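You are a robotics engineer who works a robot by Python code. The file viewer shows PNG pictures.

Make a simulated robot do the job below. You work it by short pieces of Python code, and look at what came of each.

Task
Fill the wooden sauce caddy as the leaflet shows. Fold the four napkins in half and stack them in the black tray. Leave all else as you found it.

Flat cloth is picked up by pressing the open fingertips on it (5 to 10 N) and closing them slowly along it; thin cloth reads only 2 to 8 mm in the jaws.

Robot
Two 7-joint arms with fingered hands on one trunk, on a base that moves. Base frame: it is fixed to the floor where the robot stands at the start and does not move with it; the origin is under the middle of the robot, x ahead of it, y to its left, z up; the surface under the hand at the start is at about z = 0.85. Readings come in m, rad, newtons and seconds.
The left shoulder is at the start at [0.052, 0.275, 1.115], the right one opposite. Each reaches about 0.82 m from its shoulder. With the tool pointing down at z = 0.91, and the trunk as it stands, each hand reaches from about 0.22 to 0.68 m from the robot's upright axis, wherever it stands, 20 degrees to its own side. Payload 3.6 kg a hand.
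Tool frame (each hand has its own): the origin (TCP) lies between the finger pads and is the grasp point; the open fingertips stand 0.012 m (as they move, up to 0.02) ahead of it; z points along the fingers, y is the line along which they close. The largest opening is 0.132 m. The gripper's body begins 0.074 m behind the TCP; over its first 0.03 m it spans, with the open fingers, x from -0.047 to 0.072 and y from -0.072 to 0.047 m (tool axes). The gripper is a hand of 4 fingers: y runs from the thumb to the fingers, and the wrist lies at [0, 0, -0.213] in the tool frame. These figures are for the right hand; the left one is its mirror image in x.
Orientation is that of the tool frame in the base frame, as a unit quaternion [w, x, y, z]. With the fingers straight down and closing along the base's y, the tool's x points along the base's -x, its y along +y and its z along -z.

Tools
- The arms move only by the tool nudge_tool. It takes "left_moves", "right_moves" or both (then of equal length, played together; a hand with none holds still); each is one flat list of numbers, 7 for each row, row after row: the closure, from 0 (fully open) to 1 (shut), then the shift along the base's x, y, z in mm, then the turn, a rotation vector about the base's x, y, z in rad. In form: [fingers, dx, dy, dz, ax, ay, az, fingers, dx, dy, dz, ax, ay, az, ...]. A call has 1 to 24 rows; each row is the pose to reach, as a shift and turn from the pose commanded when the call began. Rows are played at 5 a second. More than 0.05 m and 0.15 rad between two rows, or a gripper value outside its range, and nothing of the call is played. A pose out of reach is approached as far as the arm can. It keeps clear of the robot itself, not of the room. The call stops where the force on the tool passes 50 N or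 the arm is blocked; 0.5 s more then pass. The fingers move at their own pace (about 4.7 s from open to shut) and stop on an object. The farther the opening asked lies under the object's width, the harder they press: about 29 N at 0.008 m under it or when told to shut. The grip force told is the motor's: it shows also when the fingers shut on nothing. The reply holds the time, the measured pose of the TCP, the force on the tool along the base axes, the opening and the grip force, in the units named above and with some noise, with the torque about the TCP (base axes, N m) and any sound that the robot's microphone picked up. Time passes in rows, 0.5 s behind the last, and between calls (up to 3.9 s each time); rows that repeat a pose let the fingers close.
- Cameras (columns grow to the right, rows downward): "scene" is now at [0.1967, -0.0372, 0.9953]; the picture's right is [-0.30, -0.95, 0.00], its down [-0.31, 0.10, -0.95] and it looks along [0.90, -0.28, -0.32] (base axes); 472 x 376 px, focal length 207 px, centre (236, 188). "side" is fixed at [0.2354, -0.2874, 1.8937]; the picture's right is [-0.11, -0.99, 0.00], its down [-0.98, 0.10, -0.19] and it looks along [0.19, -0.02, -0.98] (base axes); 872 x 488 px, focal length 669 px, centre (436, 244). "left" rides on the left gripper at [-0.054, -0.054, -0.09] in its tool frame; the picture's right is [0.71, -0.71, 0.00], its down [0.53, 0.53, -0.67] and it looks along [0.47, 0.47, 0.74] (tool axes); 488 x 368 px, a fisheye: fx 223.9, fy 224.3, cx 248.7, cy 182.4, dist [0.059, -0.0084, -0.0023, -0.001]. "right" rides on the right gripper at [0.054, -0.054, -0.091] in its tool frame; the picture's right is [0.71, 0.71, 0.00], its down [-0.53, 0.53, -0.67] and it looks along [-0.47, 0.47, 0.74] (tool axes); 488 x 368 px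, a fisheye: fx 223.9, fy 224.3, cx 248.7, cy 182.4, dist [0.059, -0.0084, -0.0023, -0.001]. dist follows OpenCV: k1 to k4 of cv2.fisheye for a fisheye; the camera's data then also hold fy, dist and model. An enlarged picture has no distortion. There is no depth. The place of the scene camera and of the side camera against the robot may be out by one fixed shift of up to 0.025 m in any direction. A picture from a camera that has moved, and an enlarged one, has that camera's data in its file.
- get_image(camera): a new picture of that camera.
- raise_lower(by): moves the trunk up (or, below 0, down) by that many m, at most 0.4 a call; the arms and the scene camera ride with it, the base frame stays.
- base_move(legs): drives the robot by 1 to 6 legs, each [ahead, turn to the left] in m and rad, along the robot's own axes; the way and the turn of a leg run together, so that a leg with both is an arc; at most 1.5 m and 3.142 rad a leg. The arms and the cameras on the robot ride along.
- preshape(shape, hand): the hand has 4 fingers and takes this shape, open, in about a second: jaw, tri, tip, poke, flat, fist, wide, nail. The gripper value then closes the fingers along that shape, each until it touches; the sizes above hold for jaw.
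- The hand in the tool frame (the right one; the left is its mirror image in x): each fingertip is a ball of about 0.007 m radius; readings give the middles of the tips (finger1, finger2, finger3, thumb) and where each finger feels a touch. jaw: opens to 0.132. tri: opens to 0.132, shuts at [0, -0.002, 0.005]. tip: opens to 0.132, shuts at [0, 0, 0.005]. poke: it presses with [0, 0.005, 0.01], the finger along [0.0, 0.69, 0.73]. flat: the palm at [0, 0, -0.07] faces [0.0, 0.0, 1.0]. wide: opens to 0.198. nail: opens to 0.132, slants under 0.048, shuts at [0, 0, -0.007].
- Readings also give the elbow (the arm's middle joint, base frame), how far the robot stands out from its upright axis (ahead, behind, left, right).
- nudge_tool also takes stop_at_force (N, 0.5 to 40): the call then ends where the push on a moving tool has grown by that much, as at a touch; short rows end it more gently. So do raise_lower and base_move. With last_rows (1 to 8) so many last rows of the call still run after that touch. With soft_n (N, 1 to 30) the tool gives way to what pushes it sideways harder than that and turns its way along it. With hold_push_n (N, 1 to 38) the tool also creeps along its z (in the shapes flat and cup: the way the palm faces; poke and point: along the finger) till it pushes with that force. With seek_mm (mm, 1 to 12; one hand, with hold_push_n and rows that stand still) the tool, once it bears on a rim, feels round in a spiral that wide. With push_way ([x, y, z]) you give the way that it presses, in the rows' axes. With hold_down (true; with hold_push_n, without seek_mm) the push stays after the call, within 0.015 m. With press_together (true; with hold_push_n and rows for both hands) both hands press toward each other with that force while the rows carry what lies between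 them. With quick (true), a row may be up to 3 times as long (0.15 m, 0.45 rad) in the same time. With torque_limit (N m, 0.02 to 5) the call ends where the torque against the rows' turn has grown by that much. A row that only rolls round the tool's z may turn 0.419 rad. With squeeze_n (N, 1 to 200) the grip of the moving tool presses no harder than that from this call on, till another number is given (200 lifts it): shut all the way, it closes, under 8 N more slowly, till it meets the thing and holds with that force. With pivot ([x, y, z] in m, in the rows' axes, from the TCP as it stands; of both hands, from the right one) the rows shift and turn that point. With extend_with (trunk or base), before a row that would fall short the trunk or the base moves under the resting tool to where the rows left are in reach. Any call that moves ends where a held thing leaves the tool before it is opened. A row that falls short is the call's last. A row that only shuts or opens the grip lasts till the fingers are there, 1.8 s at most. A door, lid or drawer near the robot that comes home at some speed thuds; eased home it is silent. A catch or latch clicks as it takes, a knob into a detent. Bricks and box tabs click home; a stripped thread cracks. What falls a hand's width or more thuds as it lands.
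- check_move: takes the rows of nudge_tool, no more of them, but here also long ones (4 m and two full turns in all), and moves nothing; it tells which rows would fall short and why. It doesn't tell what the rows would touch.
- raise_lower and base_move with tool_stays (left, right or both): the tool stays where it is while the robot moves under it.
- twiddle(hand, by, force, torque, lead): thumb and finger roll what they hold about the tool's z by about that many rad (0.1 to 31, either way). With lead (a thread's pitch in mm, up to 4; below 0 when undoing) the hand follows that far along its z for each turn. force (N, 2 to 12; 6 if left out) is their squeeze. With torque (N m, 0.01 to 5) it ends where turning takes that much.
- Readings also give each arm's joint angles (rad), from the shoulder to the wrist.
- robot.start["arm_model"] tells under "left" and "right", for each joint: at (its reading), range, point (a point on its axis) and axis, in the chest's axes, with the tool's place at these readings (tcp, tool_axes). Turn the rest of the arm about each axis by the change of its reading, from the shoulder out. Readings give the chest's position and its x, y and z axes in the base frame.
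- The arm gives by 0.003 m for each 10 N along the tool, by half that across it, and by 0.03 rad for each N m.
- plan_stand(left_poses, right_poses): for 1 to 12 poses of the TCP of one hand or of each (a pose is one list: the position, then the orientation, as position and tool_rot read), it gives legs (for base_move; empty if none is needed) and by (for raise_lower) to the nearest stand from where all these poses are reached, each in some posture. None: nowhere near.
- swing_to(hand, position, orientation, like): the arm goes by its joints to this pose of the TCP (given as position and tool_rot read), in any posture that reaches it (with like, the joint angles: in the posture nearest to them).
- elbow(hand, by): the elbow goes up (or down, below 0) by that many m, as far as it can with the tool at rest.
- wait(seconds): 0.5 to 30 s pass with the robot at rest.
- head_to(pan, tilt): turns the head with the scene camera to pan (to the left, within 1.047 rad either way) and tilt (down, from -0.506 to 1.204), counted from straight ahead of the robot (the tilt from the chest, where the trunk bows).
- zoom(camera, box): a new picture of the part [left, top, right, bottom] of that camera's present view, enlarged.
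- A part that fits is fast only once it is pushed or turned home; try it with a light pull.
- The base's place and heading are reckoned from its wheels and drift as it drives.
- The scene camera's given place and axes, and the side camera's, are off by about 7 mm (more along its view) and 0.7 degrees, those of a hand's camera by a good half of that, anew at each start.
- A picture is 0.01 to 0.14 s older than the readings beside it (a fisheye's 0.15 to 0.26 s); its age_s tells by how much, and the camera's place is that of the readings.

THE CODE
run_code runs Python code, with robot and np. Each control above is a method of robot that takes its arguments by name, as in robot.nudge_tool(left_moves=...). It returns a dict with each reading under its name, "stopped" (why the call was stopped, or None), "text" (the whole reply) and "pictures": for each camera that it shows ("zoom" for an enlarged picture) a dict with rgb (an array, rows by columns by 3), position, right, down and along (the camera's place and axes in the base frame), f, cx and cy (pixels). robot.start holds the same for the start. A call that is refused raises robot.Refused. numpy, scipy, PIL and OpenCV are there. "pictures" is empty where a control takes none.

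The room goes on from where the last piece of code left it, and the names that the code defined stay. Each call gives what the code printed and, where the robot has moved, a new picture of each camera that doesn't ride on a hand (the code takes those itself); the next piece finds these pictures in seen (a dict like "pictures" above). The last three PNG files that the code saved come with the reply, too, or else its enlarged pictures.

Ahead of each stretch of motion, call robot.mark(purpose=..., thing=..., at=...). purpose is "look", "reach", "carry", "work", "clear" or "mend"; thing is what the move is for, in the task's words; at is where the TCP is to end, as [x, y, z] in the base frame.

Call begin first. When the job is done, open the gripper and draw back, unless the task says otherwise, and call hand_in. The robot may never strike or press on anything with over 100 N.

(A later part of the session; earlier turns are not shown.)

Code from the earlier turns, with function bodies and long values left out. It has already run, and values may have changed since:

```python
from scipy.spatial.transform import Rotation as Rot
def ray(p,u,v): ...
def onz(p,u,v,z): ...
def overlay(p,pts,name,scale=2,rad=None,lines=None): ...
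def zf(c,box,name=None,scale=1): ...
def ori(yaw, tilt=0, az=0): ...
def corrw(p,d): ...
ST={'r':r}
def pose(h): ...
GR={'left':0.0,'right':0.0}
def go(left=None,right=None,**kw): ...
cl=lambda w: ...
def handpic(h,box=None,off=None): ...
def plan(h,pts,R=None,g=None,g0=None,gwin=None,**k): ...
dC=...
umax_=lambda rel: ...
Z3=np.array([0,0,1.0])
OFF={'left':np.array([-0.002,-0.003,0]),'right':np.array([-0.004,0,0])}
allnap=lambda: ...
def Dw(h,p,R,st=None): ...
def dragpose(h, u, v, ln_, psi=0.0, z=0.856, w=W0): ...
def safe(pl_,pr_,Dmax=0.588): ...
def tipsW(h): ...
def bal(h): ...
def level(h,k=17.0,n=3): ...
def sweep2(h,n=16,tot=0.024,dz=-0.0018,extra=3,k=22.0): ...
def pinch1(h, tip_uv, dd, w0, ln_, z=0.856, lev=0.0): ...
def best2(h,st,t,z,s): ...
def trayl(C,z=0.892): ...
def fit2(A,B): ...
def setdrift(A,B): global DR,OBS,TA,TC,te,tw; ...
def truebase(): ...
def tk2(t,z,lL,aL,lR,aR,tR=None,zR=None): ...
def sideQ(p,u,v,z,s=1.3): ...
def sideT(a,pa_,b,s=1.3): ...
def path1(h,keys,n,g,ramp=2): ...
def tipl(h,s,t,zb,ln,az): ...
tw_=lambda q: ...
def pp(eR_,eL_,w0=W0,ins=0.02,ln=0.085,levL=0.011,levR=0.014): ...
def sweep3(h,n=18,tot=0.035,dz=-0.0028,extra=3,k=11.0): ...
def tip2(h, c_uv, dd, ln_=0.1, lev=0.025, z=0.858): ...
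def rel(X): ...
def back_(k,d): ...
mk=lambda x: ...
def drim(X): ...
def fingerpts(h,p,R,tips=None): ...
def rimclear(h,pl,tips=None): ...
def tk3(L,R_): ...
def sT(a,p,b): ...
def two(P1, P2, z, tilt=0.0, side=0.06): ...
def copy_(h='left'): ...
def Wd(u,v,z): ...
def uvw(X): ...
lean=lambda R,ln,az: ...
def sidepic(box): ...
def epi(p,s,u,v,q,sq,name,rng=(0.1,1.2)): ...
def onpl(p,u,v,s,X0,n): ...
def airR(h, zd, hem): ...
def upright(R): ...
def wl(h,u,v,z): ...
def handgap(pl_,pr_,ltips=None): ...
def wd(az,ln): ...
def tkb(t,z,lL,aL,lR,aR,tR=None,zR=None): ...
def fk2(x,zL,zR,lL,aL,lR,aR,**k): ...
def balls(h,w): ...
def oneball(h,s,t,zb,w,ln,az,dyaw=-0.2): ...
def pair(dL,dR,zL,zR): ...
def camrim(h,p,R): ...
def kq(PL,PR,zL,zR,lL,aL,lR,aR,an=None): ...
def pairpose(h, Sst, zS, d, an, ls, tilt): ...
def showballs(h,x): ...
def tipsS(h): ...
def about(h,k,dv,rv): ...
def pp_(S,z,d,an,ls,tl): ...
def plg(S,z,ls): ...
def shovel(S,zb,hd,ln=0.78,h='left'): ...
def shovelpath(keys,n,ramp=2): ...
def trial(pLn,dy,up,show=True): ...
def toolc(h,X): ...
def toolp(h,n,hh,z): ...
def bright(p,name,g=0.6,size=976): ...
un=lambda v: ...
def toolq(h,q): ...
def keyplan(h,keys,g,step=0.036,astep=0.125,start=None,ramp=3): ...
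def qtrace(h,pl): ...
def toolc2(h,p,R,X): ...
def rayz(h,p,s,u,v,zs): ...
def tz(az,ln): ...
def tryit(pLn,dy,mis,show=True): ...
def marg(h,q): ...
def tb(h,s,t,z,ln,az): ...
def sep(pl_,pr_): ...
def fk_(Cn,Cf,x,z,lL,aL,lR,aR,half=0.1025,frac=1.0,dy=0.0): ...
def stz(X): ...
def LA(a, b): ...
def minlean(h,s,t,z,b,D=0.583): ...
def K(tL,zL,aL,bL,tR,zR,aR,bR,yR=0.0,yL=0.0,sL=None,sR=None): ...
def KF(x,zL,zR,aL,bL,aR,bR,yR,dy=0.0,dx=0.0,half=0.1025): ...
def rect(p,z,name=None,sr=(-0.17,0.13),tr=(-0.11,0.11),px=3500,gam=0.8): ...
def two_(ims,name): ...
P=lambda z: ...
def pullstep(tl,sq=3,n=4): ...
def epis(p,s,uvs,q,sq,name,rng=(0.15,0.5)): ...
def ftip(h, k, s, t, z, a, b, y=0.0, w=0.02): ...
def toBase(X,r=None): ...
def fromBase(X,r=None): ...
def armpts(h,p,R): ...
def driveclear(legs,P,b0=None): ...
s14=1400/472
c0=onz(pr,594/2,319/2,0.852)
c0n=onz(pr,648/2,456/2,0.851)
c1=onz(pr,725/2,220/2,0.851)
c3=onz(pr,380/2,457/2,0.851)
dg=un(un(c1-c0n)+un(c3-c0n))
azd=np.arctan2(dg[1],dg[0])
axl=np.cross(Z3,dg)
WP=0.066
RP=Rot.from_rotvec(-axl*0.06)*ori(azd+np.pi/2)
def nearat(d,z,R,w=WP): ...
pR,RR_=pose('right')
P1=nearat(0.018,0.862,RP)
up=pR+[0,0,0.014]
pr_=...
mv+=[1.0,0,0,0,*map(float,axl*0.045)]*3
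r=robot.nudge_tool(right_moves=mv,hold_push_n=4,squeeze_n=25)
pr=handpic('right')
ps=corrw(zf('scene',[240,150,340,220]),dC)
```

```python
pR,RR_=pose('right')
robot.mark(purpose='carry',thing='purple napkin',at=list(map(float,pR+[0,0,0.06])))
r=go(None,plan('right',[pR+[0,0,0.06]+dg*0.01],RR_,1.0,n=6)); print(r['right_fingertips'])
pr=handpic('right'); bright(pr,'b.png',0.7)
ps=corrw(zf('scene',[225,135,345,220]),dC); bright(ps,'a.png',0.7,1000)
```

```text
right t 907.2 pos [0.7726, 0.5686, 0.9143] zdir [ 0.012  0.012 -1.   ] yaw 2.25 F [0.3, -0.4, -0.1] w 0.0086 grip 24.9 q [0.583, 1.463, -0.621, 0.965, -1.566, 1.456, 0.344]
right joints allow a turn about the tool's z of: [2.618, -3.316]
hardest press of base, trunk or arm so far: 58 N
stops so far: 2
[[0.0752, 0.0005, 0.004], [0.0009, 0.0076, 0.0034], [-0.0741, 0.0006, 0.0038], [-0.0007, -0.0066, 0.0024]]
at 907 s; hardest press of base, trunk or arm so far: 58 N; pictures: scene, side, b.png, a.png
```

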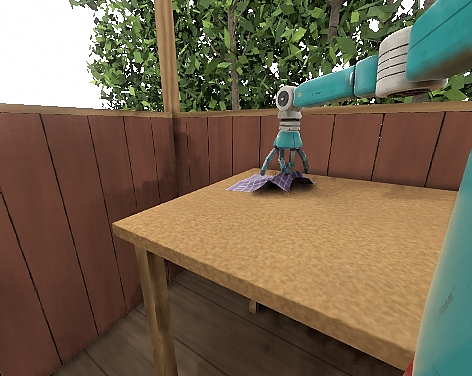

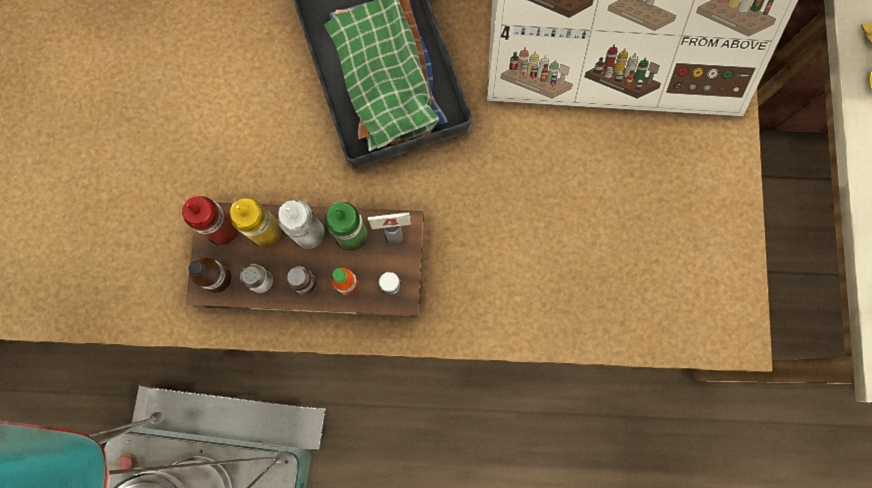

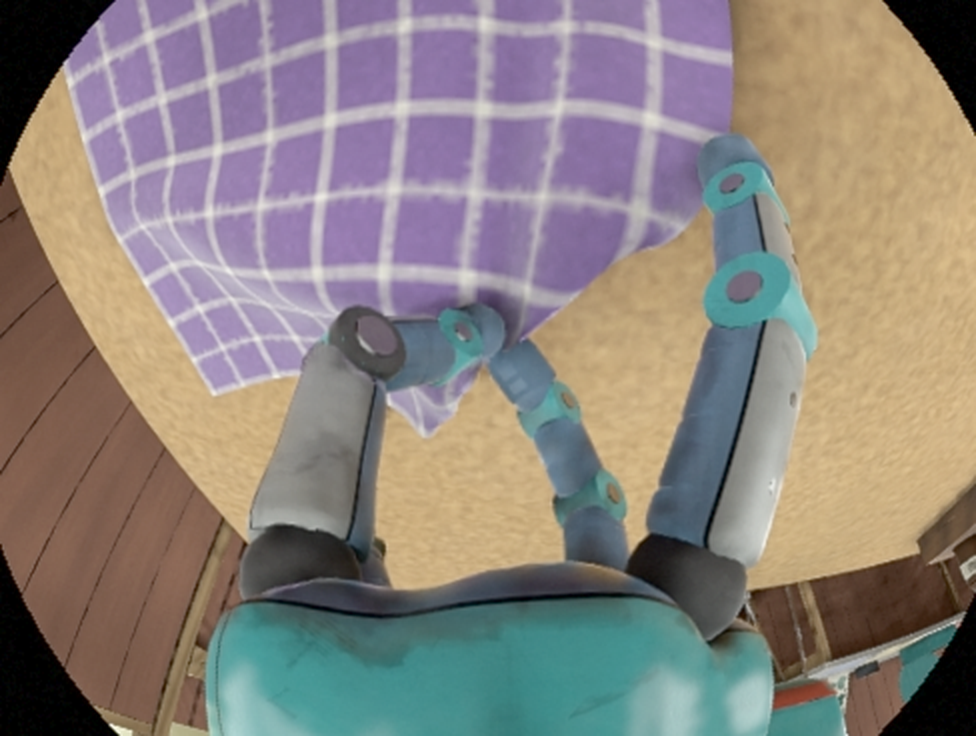

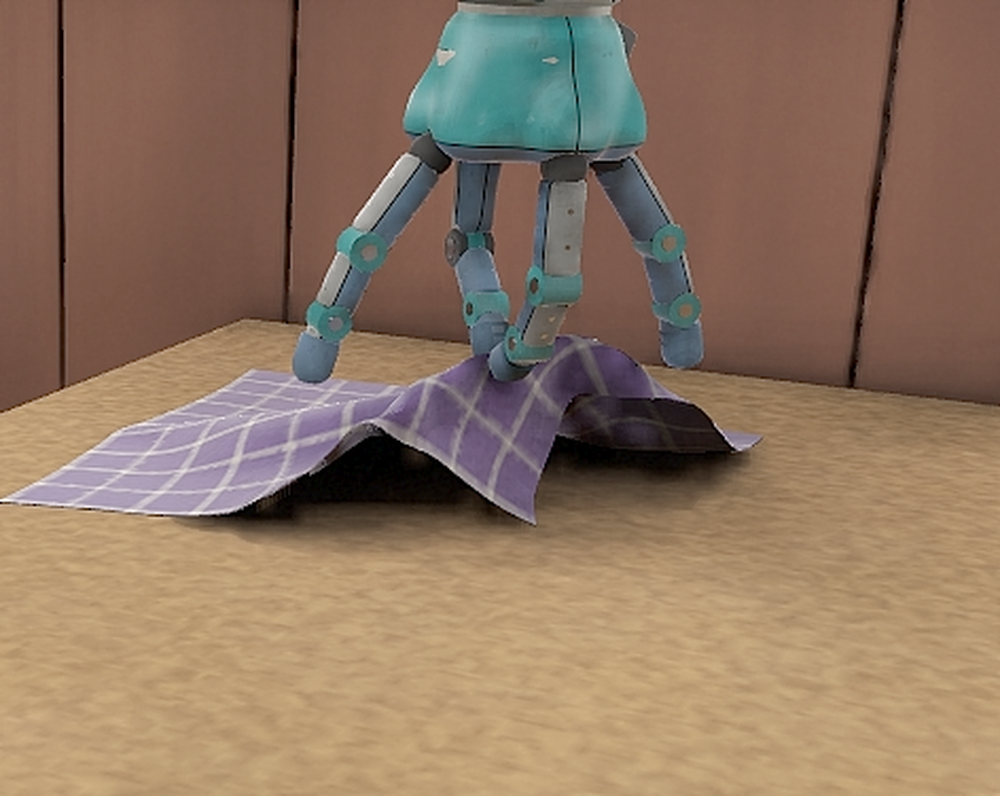

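```python
pR,RR_=pose('right')
PHg=Wd(0.47,0.66,1.24)
RHg=ori(azd+np.pi/2)
pr_=keyplan('right',[(pR+[-0.01,0.01,0.12],RHg),(np.r_[(0.55*pR+0.45*PHg)[:2],1.16],RHg),(PHg,RHg)],1.0,step=0.028)
print(len(pr_),qtrace('right',pr_).round(2)[::4],toBase(PHg))
if safe(None,pr_):
    robot.mark(purpose='carry',thing='purple napkin',at=list(map(float,PHg)))
    r=go(None,pr_); print(r['right_fingertips'])
    r=robot.head_to(pan=-0.9,tilt=-0.1); ST['r']=r
```

```text
19 [[ 0.6   1.47 -0.62  0.96 -1.57  1.47  0.35  0.    0.  ]
 [ 0.78  1.53 -0.61  0.96 -1.59  1.68  0.36  0.    0.  ]
 [ 0.94  1.61 -0.58  1.12 -1.58  1.89  0.52  0.    0.  ]
 [ 1.38  1.7  -0.96  1.36 -1.37  1.96  0.79  0.    0.  ]
 [ 2.    1.65 -1.51  1.51 -1.19  1.96  1.05  0.    0.  ]] [ 0.3909 -0.4695  1.24  ]
right Dmax 0.56 q2min 1.47 clear [0.545 0.539 0.605 0.292] g 1.0 1.0
every row is in reach
right t 911.3 pos [0.5313, 0.6094, 1.2401] zdir [-0.005  0.003 -1.   ] yaw 2.244 F [0.4, -0.4, -0.1] w 0.0086 grip 25.1 q [1.888, 1.621, -1.321, 1.529, -1.183, 2.012, 1.129]
right joints allow a turn about the tool's z of: [1.92, -4.014]
hardest press of base, trunk or arm so far: 58 N
stops so far: 2
[[0.0752, 0.0005, 0.004], [0.0009, 0.0076, 0.0034], [-0.0741, 0.0006, 0.0038], [-0.0007, -0.0066, 0.0024]]
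at 913 s; hardest press of base, trunk or arm so far: 58 N; pictures: scene, side
```

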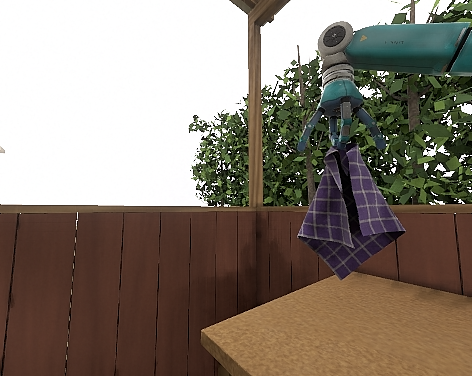

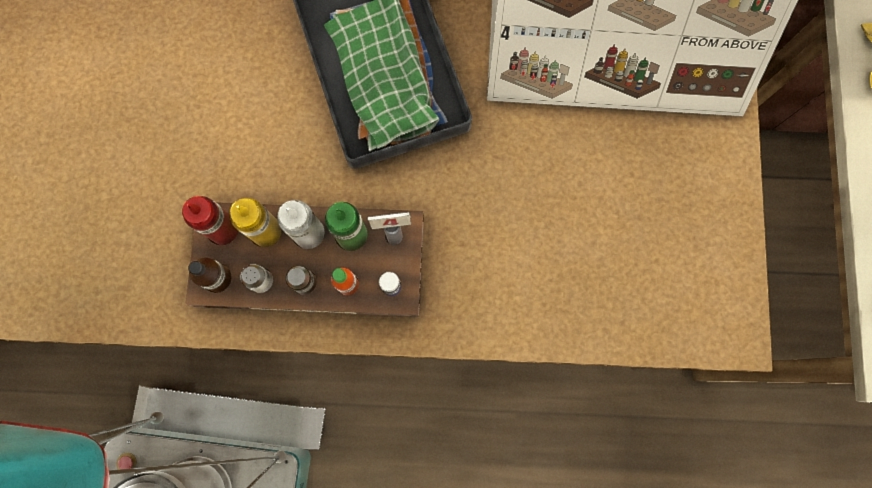

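```python
pr=handpic('right'); bright(pr,'b.png',0.7)
pl=handpic('left'); bright(pl,'c.png',0.7)
ps=corrw(zf('scene',[110,50,360,300]),dC); bright(ps,'a.png',0.7,976)
```

```text
at 913 s; hardest press of base, trunk or arm so far: 58 N; pictures: b.png, c.png, a.png
```

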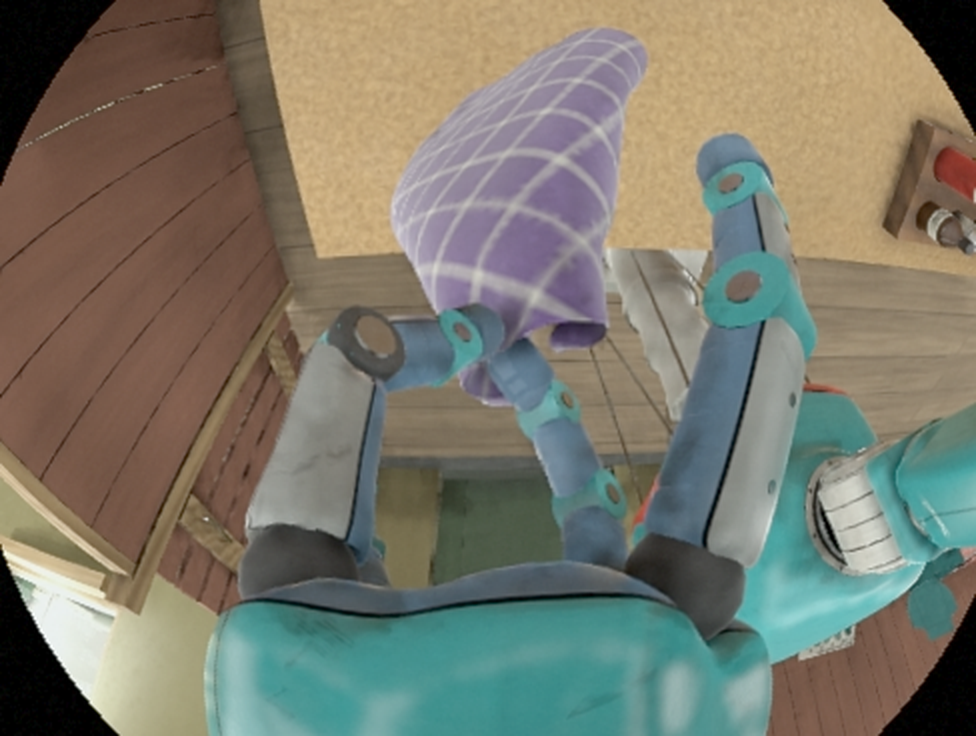

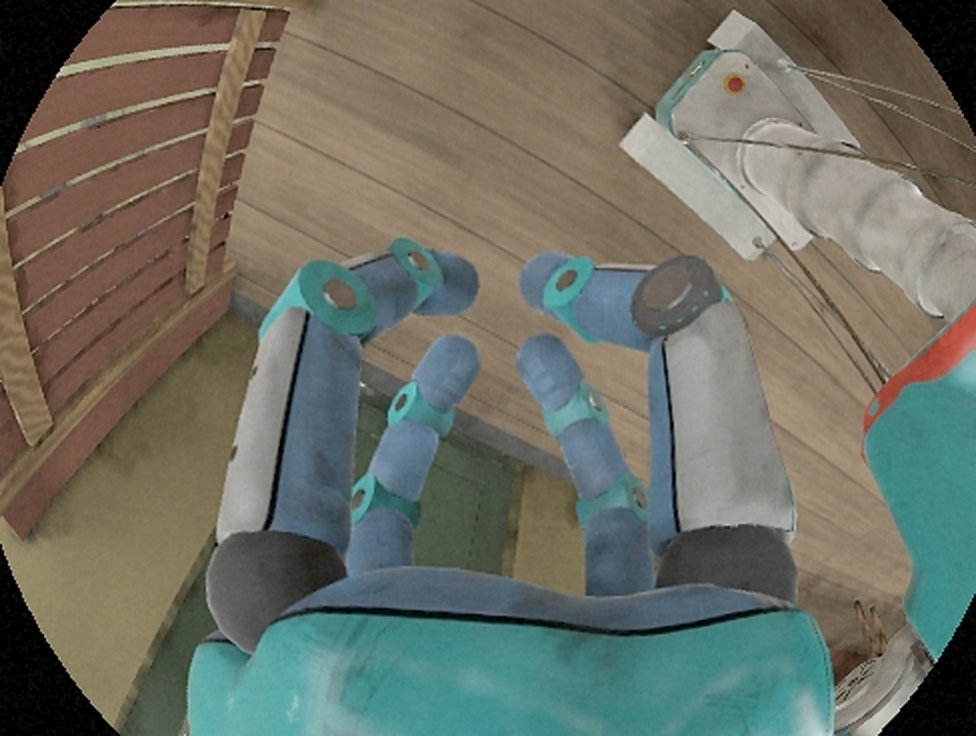

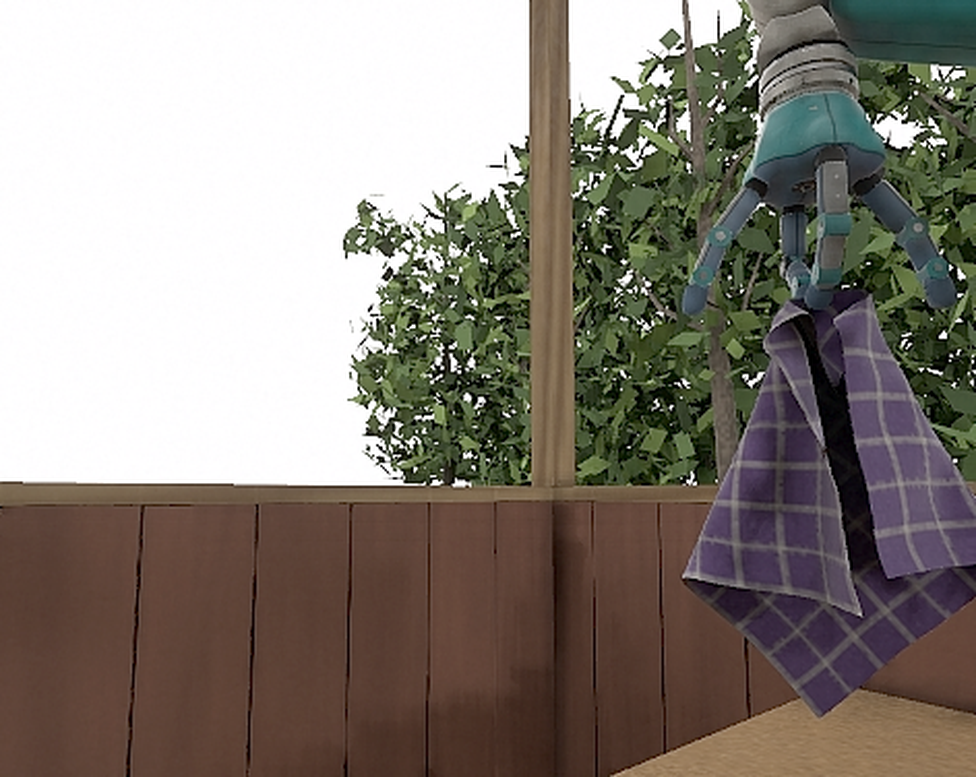

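```python
ps=corrw(zf('scene',[280,135,420,290]),dC); bright(ps,'a.png',0.6,1400)
pr=handpic('right',[170,0,350,220]); bright(pr,'b.png',0.7)
```

```text
at 913 s; hardest press of base, trunk or arm so far: 58 N; pictures: a.png, b.png
```

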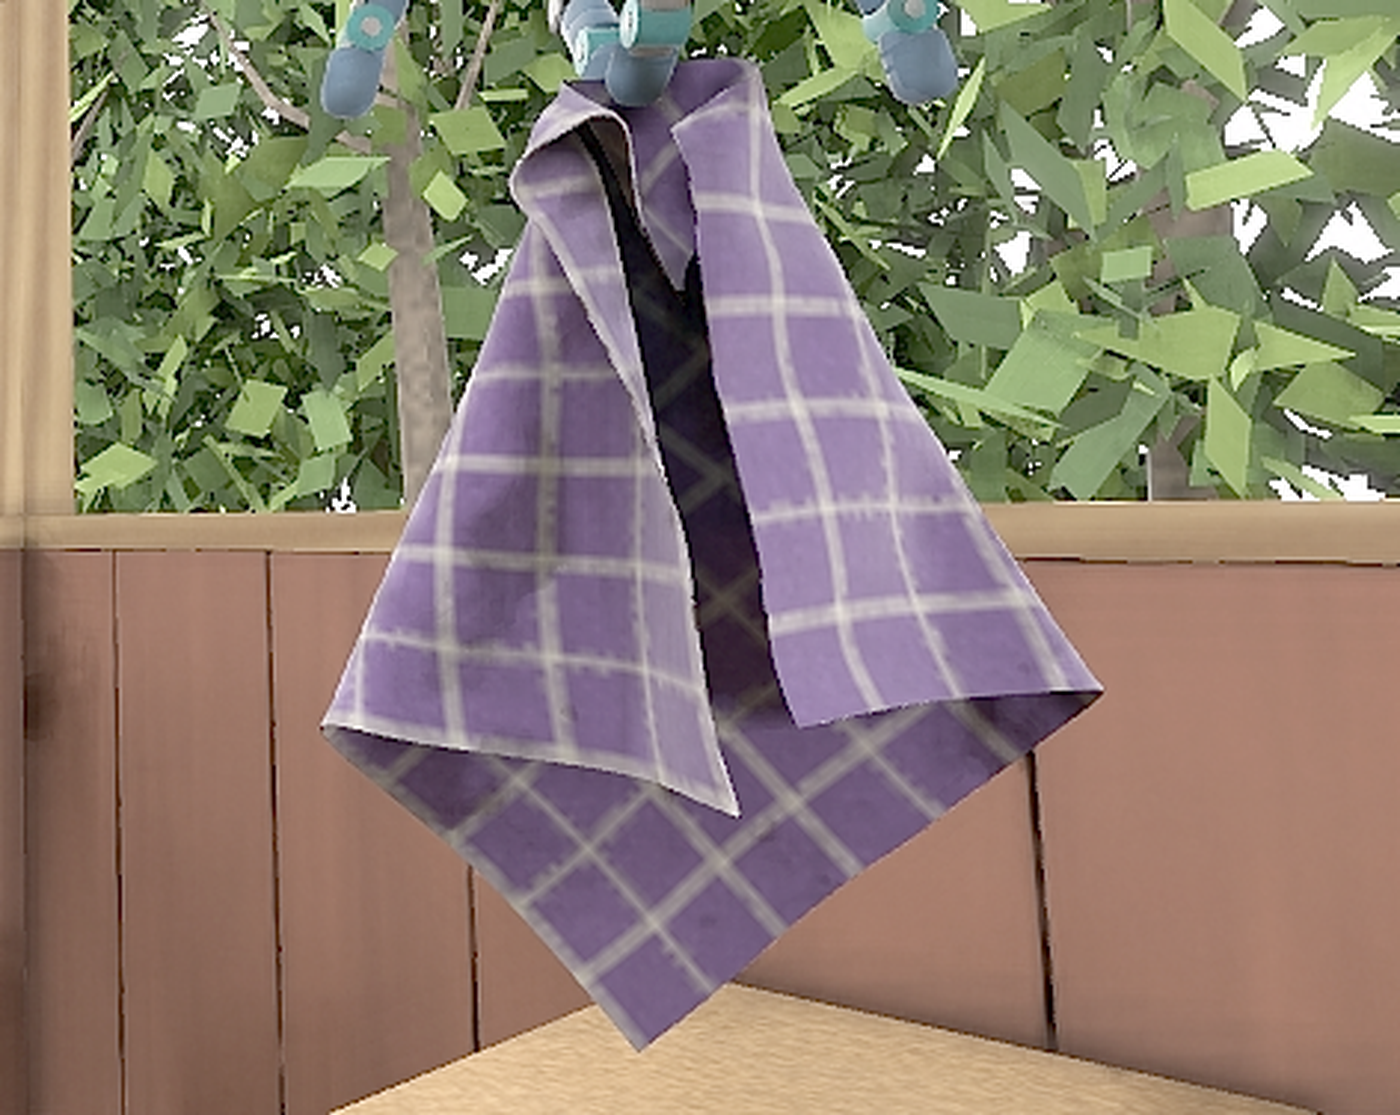

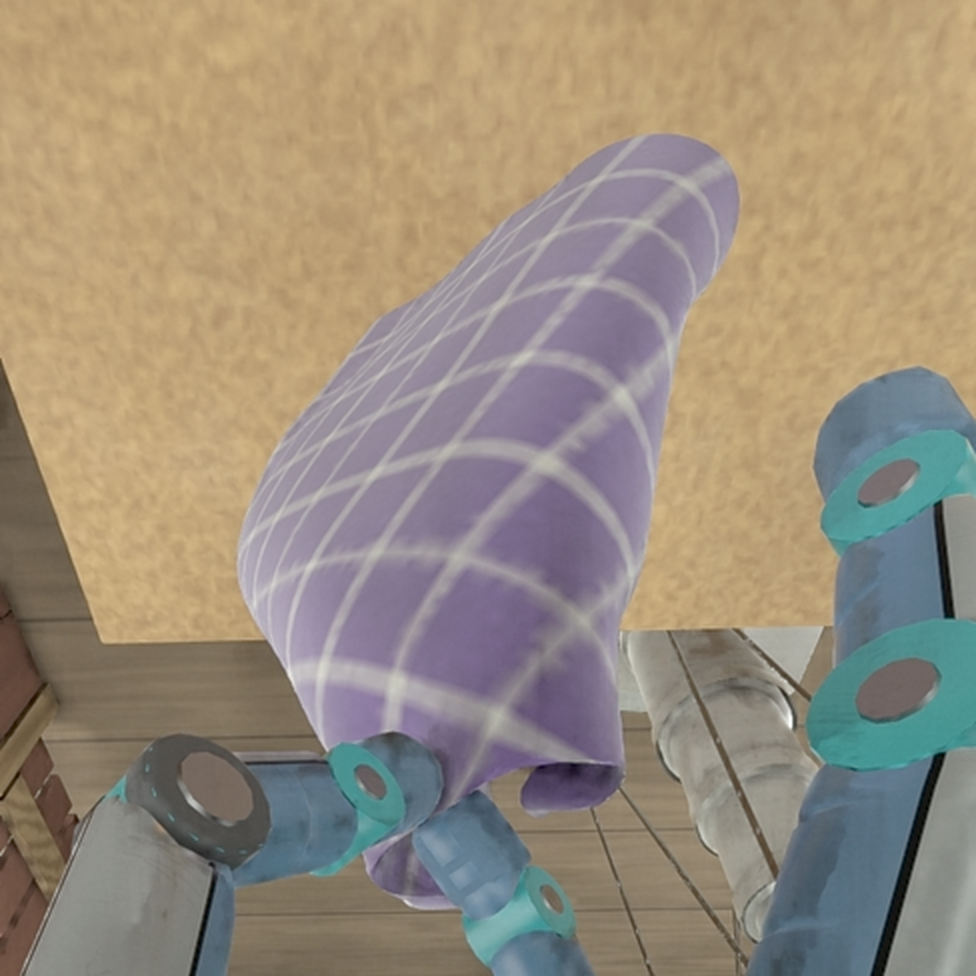

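```python
from scipy.optimize import least_squares
def gridfit(p,s,G,pitch=0.0255,d0=0.5,anchors=()):
    # G: {(i,j):(u,v)} grid points (in pitches); solve depths so that neighbours keep their distance
    keys=list(G); rays=[ray(p,G[k][0]/s,G[k][1]/s) for k in keys]
    def X(d): return np.array([o+dd*x for (o,dd),x in zip(rays,d)])
    pairs=[(a,b,np.hypot(keys[a][0]-keys[b][0],keys[a][1]-keys[b][1])*pitch) for a in range(len(keys)) for b in range(a) if np.hypot(keys[a][0]-keys[b][0],keys[a][1]-keys[b][1])<1.5]
    def f(d):
        P=X(d); return [np.linalg.norm(P[a]-P[b])-L for a,b,L in pairs]+[w*(np.linalg.norm(P[keys.index(k)]-Y)-L) for k,Y,L,w in anchors]
    o=least_squares(f,d0(keys) if callable(d0) else np.full(len(keys),d0)); return dict(zip(keys,X(o.x))),np.abs(o.fun).max(),o.x
G={(0,0):(738,817),(1,0):(659,783),(2,0):(565,760),(3,0):(460,747),(4,0):(360,730),(0,1):(703,690),(1,1):(645,672),(2,1):(552,657),(3,1):(447,647),(0,2):(692,578),(1,2):(640,572),(2,2):(545,563),(3,2):(443,556),(0,3):(665,468),(1,3):(640,466),(2,3):(548,465),(3,3):(450,463)}
grip=pose('right')[0]+OFF['right']; o_=np.array(ps['position']); print('grip dist',np.linalg.norm(grip-o_),ps['f']*s14)
P,e,dd=gridfit(ps,s14,G,d0=lambda ks:[0.455+0.008*min(k[0],2)+0.004*k[1] for k in ks])
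print(e,dd.round(3)); 
for k in((0,0),(1,0),(2,0),(3,0),(4,0),(0,1),(0,2),(0,3),(1,1)): print(k,(P[k]-grip).round(3),round(np.linalg.norm(P[k]-grip),3))
G2={(0,0):(800,725),(1,0):(877,712),(2,0):(958,698),(3,0):(1062,690),(0,1):(770,628),(1,1):(840,610),(2,1):(912,604),(3,1):(1025,597),(0,2):(750,518),(1,2):(826,510),(2,2):(895,503),(0,3):(727,412),(1,3):(797,408)}
P2,e,dd=gridfit(ps,s14,G2,d0=lambda ks:[0.49+0.012*k[0]+0.004*k[1] for k in ks]); print(e,dd.round(3))
for k in((0,0),(1,0),(2,0),(3,0),(0,1),(0,2)): print(k,(P2[k]-grip).round(3),round(np.linalg.norm(P2[k]-grip),3))
print('view az',np.arctan2(*(grip-o_)[1::-1]))
```

```text
grip dist 0.484303434708088 1489.2796610169494
0.0030394322460368 [0.39  0.41  0.425 0.427 0.416 0.382 0.404 0.42  0.43  0.377 0.401 0.415 0.422 0.375 0.4   0.416 0.427]
(0, 0) [-0.073 -0.042 -0.191] 0.208
(1, 0) [-0.058 -0.021 -0.188] 0.197
(2, 0) [-0.05   0.004 -0.186] 0.192
(3, 0) [-0.058  0.028 -0.184] 0.195
(4, 0) [-0.079  0.044 -0.18 ] 0.201
(0, 1) [-0.079 -0.038 -0.163] 0.185
(0, 2) [-0.082 -0.038 -0.139] 0.165
(0, 3) [-0.085 -0.035 -0.114] 0.147
(1, 1) [-0.061 -0.02  -0.162] 0.174
0.002294335861647453 [0.425 0.445 0.462 0.476 0.425 0.446 0.467 0.479 0.424 0.444 0.465 0.426 0.446]
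(0, 0) [-0.032 -0.044 -0.174] 0.183
(1, 0) [-0.009 -0.055 -0.172] 0.181
(2, 0) [ 0.011 -0.067 -0.169] 0.182
(3, 0) [ 0.028 -0.085 -0.167] 0.19
(0, 1) [-0.032 -0.039 -0.152] 0.16
(0, 2) [-0.033 -0.036 -0.125] 0.134
view az 0.3379171387146904
at 913 s; hardest press of base, trunk or arm so far: 58 N; pictures: none, as the robot has not moved
```

```python
print(driveclear([[0,-0.45]],armpts('left',*pose('left'))[0],truebase()+[0.02,0,0]),(umax_(1.04)))
robot.mark(purpose='reach',thing='purple napkin',at=list(map(float,P[(0,0)])))
r=robot.base_move(legs=[[0,-0.45]],tool_stays='right'); ST['r']=r; print(r['stopped'],r['robot x, y, heading'],truebase(),r['right_position'],r['right_joint angles'],r['right_gripper_width'],toBase(r['right_position']))
r=robot.head_to(pan=-0.33,tilt=-0.1); ST['r']=r
ps=corrw(zf('scene',[150,110,330,290]),dC); bright(ps,'a.png',0.6,1400)
```

```text
Traceback (most recent call last):
  File "code491", line 1, in <module>
    print(driveclear([[0,-0.45]],armpts('left',*pose('left'))[0],truebase()+[0.02,0,0]),(umax_(1.04)))
          ~~~~~~~~~~^^^^^^^^^^^^^^^^^^^^^^^^^^^^^^^^^^^^^^^^^^^^^^^^^^^^^^^^^^^^^^^^^^^
  File "code472", line 17, in driveclear
    return round(m,3),S_[-1].round(3),(umax_(S_[:,2])-S_[:,0])[12:].min().round(3)
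                                      ~~~~~~~~~~~~~~~~~~~~~~~~~~~~~~~~~^^
ValueError: zero-size array to reduction operation minimum which has no identity
at 913 s; hardest press of base, trunk or arm so far: 58 N; pictures: none, as the robot has not moved
```

```python
print(driveclear([[0,0],[0,-0.45]],armpts('left',*pose('left'))[0],truebase()+[0.02,0,0]),(umax_(1.04)))
robot.mark(purpose='reach',thing='purple napkin',at=list(map(float,P[(0,0)])))
r=robot.base_move(legs=[[0,-0.45]],tool_stays='right'); ST['r']=r; print(r['stopped'],r['robot x, y, heading'],truebase(),r['right_position'],r['right_joint angles'],r['right_gripper_width'],toBase(r['right_position']))
r=robot.head_to(pan=-0.33,tilt=-0.1); ST['r']=r
ps=corrw(zf('scene',[150,110,330,290]),dC); bright(ps,'a.png',0.6,1400)
```

```text
(np.float64(0.72), array([-0.026,  0.314,  1.04 ]), np.float64(0.033)) 0.031025727755198712
None [-0.018, 0.3136, 0.963] [-0.0522  0.3193  1.0473] [0.5269, 0.6133, 1.2395] [1.95, 0.829, -1.353, 0.819, -1.299, 1.96, 0.738] 0.0086 [ 0.5572 -0.2762  1.2395]
at 919 s; hardest press of base, trunk or arm so far: 58 N; pictures: scene, side, a.png
```

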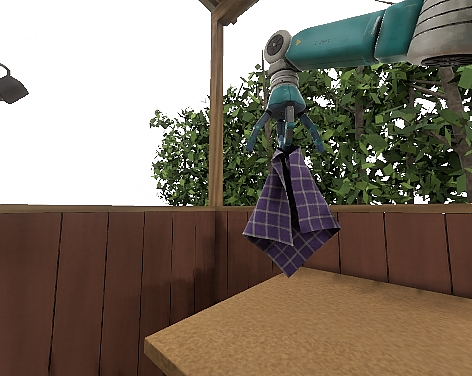

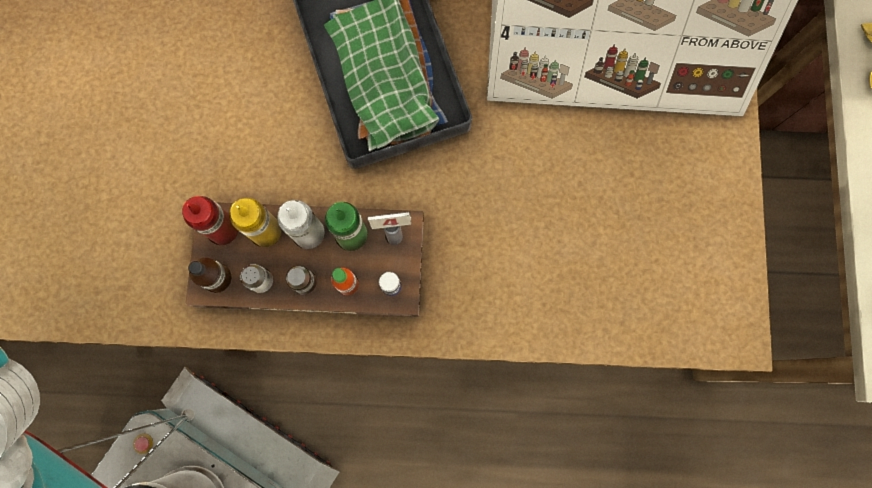

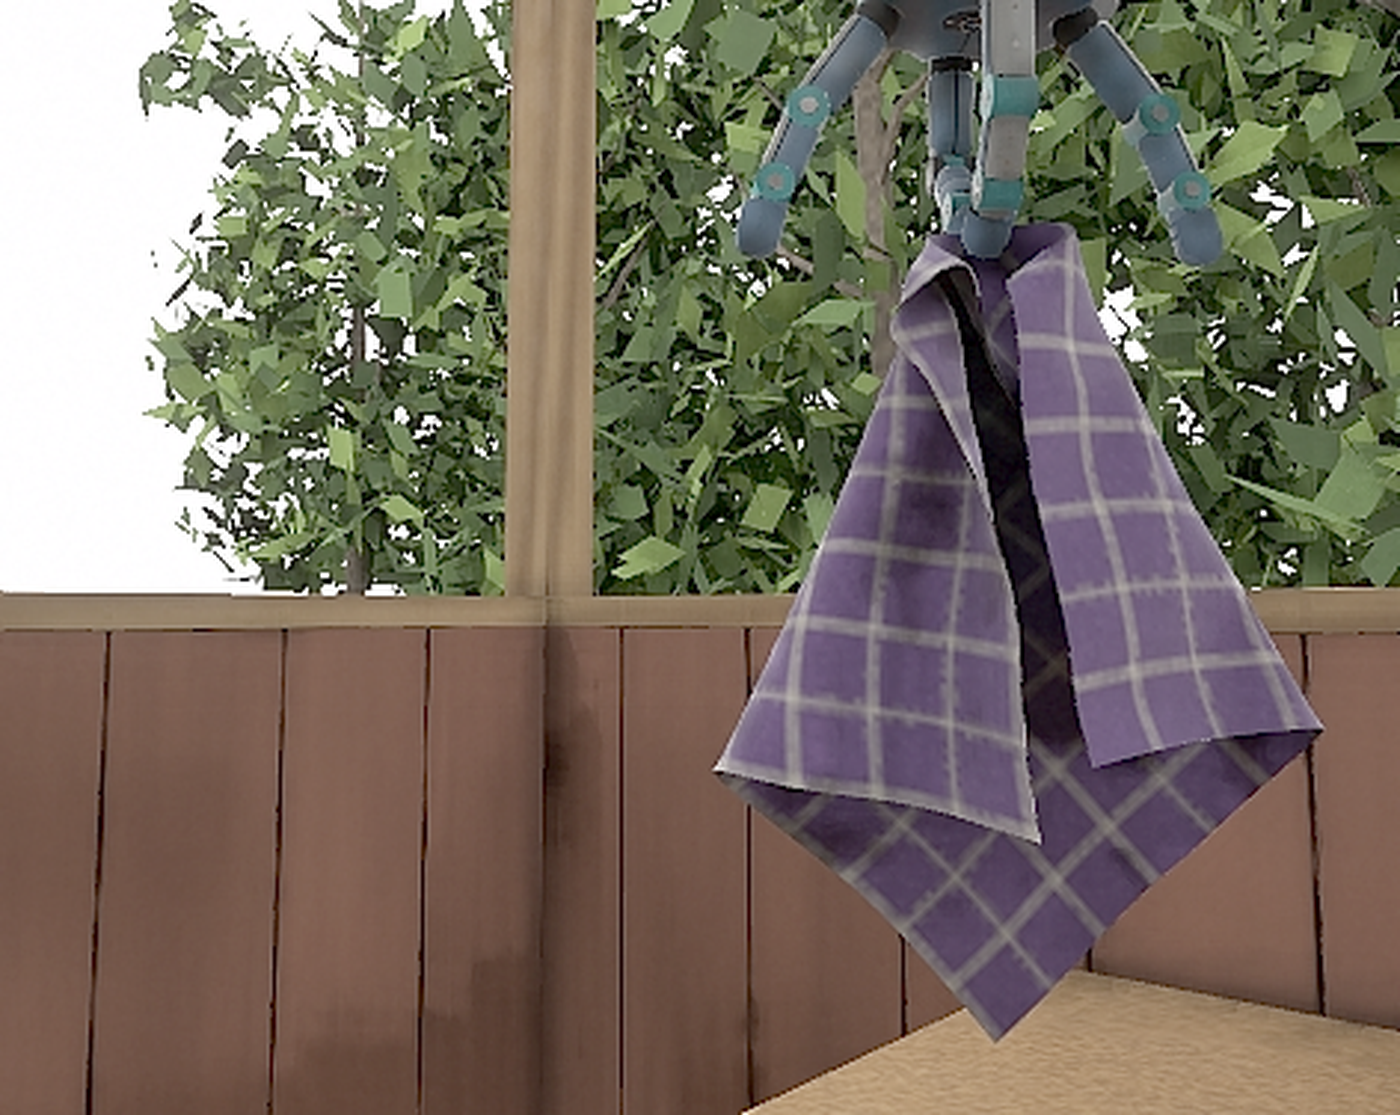

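```python
hb=ST['r']['robot x, y, heading'][2]
pR,RR_=pose('right'); pL,RL_=pose('left')
PRh=fromBase([0.55,-0.155,1.255]); RRh=Rot.from_rotvec(np.cross(-Z3,[np.cos(hb),np.sin(hb),0])*0.0)*Rot.from_rotvec([0,0,-0.6])*RR_
print(uvw(PRh),Dw('right',PRh,RRh))
RLw=airR('left',tz(hb-0.85,np.pi/2-0.38),np.r_[0.12*np.array([np.cos(hb-0.45),np.sin(hb-0.45)]),1.0]); PLw=fromBase([0.455,-0.06,1.10])
rv=(RLw*RL_.inv()).as_rotvec(); print(np.linalg.norm(rv),toBase(PLw+RLw.apply([-0.054,-0.054,-0.09])))
for ex in(0,0.25,0.45):
    ax=np.array([0,0,1.])
    p_=keyplan('left',[(fromBase([0.47,0.17,1.14]),Rot.from_rotvec(ax*ex*0.6)*Rot.from_rotvec(0.35*rv)*RL_),(fromBase([0.47,0.06,1.12]),Rot.from_rotvec(ax*ex)*Rot.from_rotvec(0.75*rv)*RL_),(PLw,RLw)],cl(0.046))
    Q=qtrace('left',p_); print(ex,len(p_),Q[:,5].min().round(2),np.abs(np.diff(Q[:,:7],axis=0)).max().round(2),Q[:,3].max().round(2),Q[:,1].min().round(2),Q[:,7:].max(0).round(3),Q[-1,:7].round(2))
pr_=keyplan('right',[(PRh,RRh)],1.0,step=0.012,astep=0.05); print(len(pr_),qtrace('right',pr_)[-1].round(2))
```

```text
[0.357 0.718] 0.5869749085220455
2.0377255668425422 [0.4562 0.0542 1.13  ]
0 19 -0.79 0.33 2.14 0.36 [0.    0.001] [ 2.52  0.36 -2.41  2.12 -0.28 -0.79  0.73]
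0.25 20 0.33 0.53 2.21 0.74 [0.    0.001] [ 1.66  0.74 -1.49  2.15 -2.78  0.84  2.39]
0.45 22 0.52 0.38 2.25 0.74 [0.    0.001] [ 1.74  0.74 -1.57  2.15 -2.81  0.81  2.49]
15 [ 2.05  0.57 -1.37  0.67 -1.23  1.95  1.48  0.    0.  ]
at 919 s; hardest press of base, trunk or arm so far: 58 N; pictures: none, as the robot has not moved
```

```python
PRh=fromBase([0.538,-0.16,1.25]); PLw=fromBase([0.445,-0.062,1.095])
ex=0.4
pl_=keyplan('left',[(fromBase([0.47,0.17,1.14]),Rot.from_rotvec(ax*ex*0.6)*Rot.from_rotvec(0.35*rv)*RL_),(fromBase([0.465,0.06,1.118]),Rot.from_rotvec(ax*ex)*Rot.from_rotvec(0.75*rv)*RL_),(PLw,RLw)],cl(0.046))
pr_=keyplan('right',[(PRh,RRh)],1.0,step=0.011,astep=0.05)
n=max(len(pl_),len(pr_)); pl_+=[pl_[-1]]*(n-len(pl_)); pr_+=[pr_[-1]]*(n-len(pr_))
print(n,handgap(pl_,pr_).min())
if safe(pl_,pr_):
    robot.mark(purpose='reach',thing='purple napkin',at=list(map(float,PLw)))
    r=go(pl_,pr_)
```

```text
21 0.162
left Dmax 0.408 q2min 0.73 clear [0.585 0.574 0.696 0.628] g 0.65 0.65
right Dmax 0.574 q2min 0.65 clear [0.602 0.588 0.633 0.395] g 1.0 1.0
every row is in reach
left t 924.9 pos [0.2874, 0.6438, 1.0954] zdir [ 0.922  0.111 -0.37 ] yaw 2.935 F [-0.2, -0.3, -0.1] w 0.0453 grip 0.1 q [1.646, 0.723, -1.485, 2.176, -2.8, 0.892, 2.402]
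right t 924.9 pos [0.421, 0.6638, 1.2503] zdir [-0.006 -0.    -1.   ] yaw 1.66 F [0.1, -0.5, 0.1] w 0.0086 grip 25.0 q [2.089, 0.656, -1.517, 0.838, -1.084, 1.876, 1.534]
left joints allow a turn about the tool's z of: [5.585, -2.094]
right joints allow a turn about the tool's z of: [1.571, -4.538]
hardest press of base, trunk or arm so far: 58 N
stops so far: 2
at 925 s; hardest press of base, trunk or arm so far: 58 N; pictures: scene, side
```

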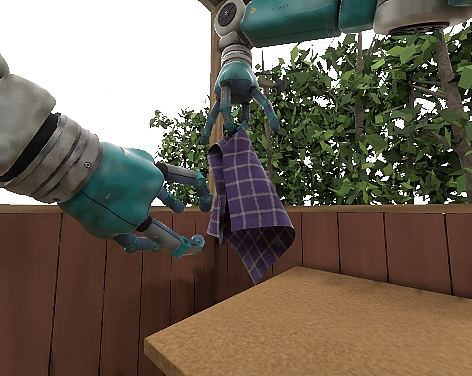

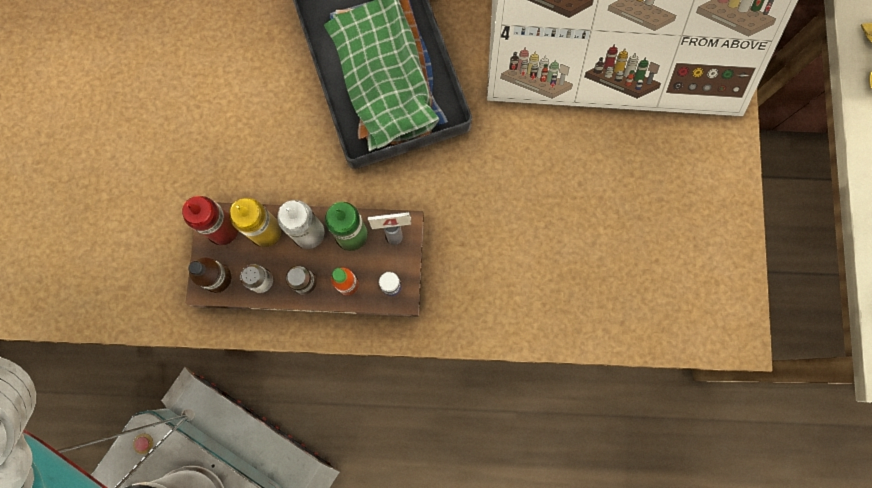

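```python
pl=handpic('left'); bright(pl,'b.png',0.7)
ps=corrw(zf('scene',[130,90,350,300]),dC); bright(ps,'a.png',0.6,1400)
pr=handpic('right'); bright(pr,'c.png',0.7)
```

```text
at 925 s; hardest press of base, trunk or arm so far: 58 N; pictures: b.png, a.png, c.png
```

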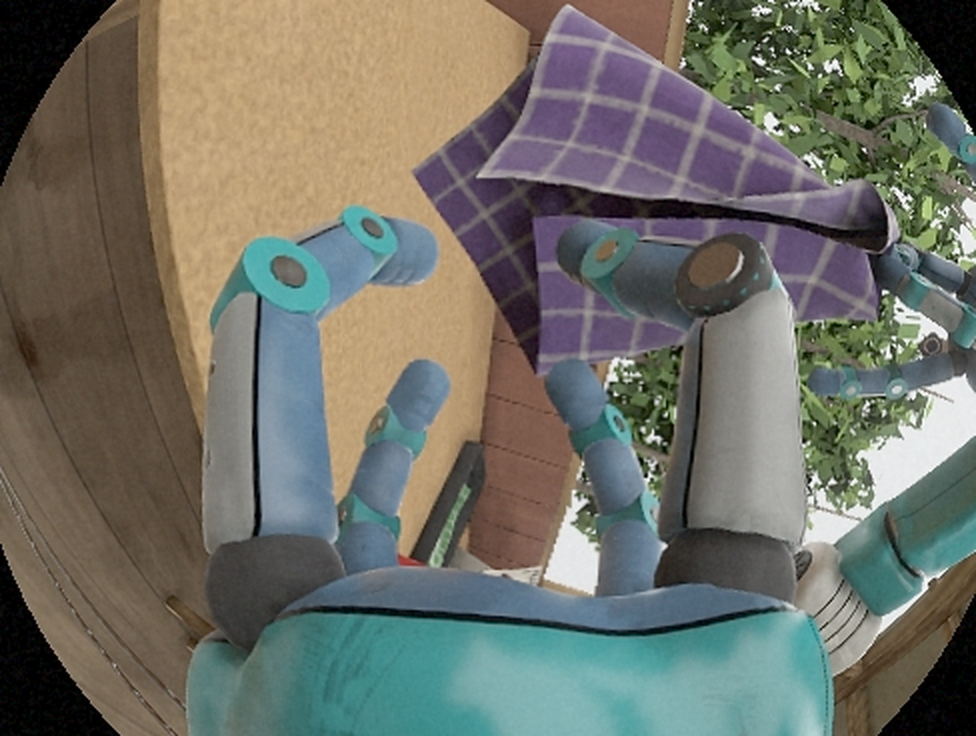

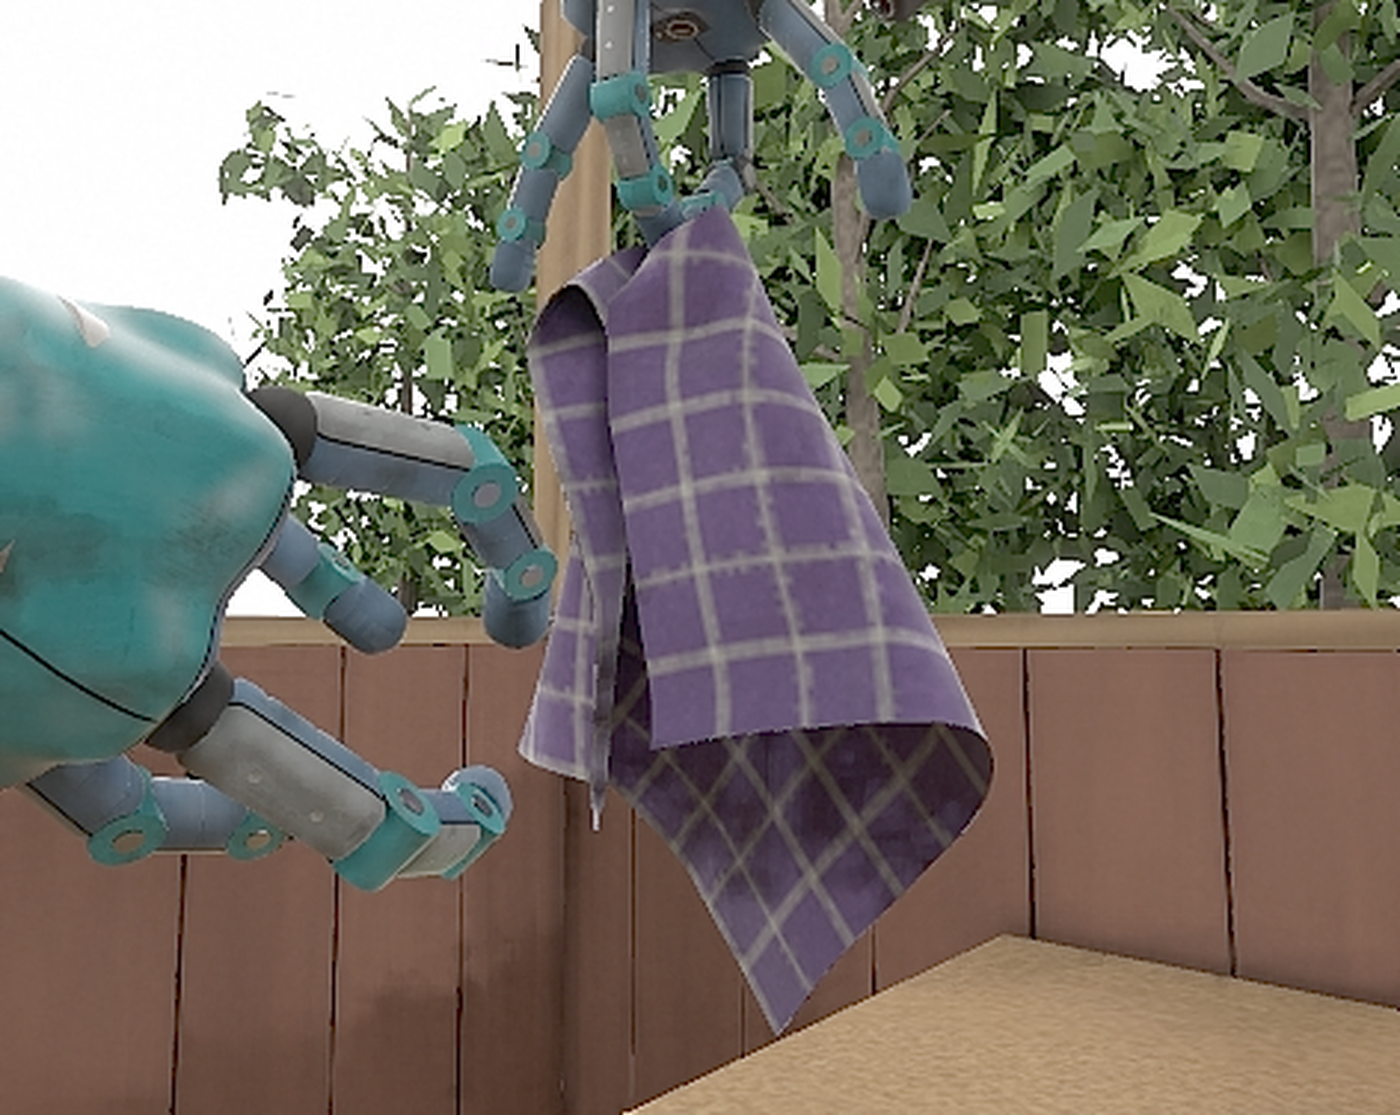

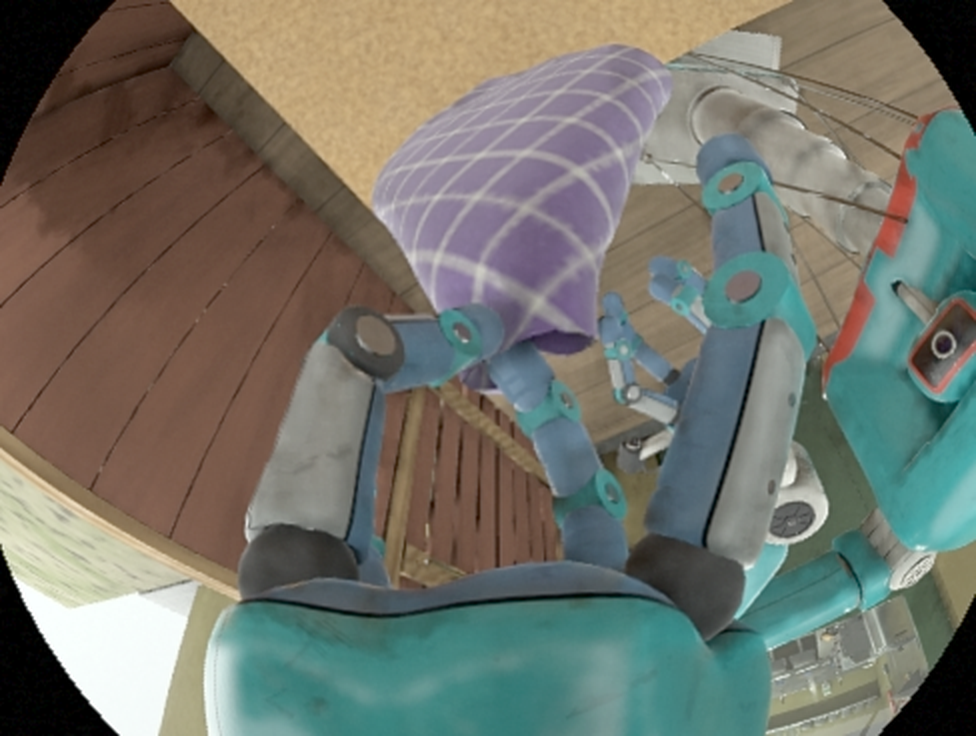

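```python
ps=corrw(zf('scene',[150,170,250,265]),dC)
tipsL=[pose('left')[0]+OFF['left']+pose('left')[1].apply(t) for t in ST['r']['left_fingertips']]
overlay(ps,tipsL,'a.png',1200/472,rad=0.008)
pl=handpic('left',[210,10,370,170]); bright(pl,'b.png',0.7)
```

```text
at 925 s; hardest press of base, trunk or arm so far: 58 N; pictures: a.png, b.png
```

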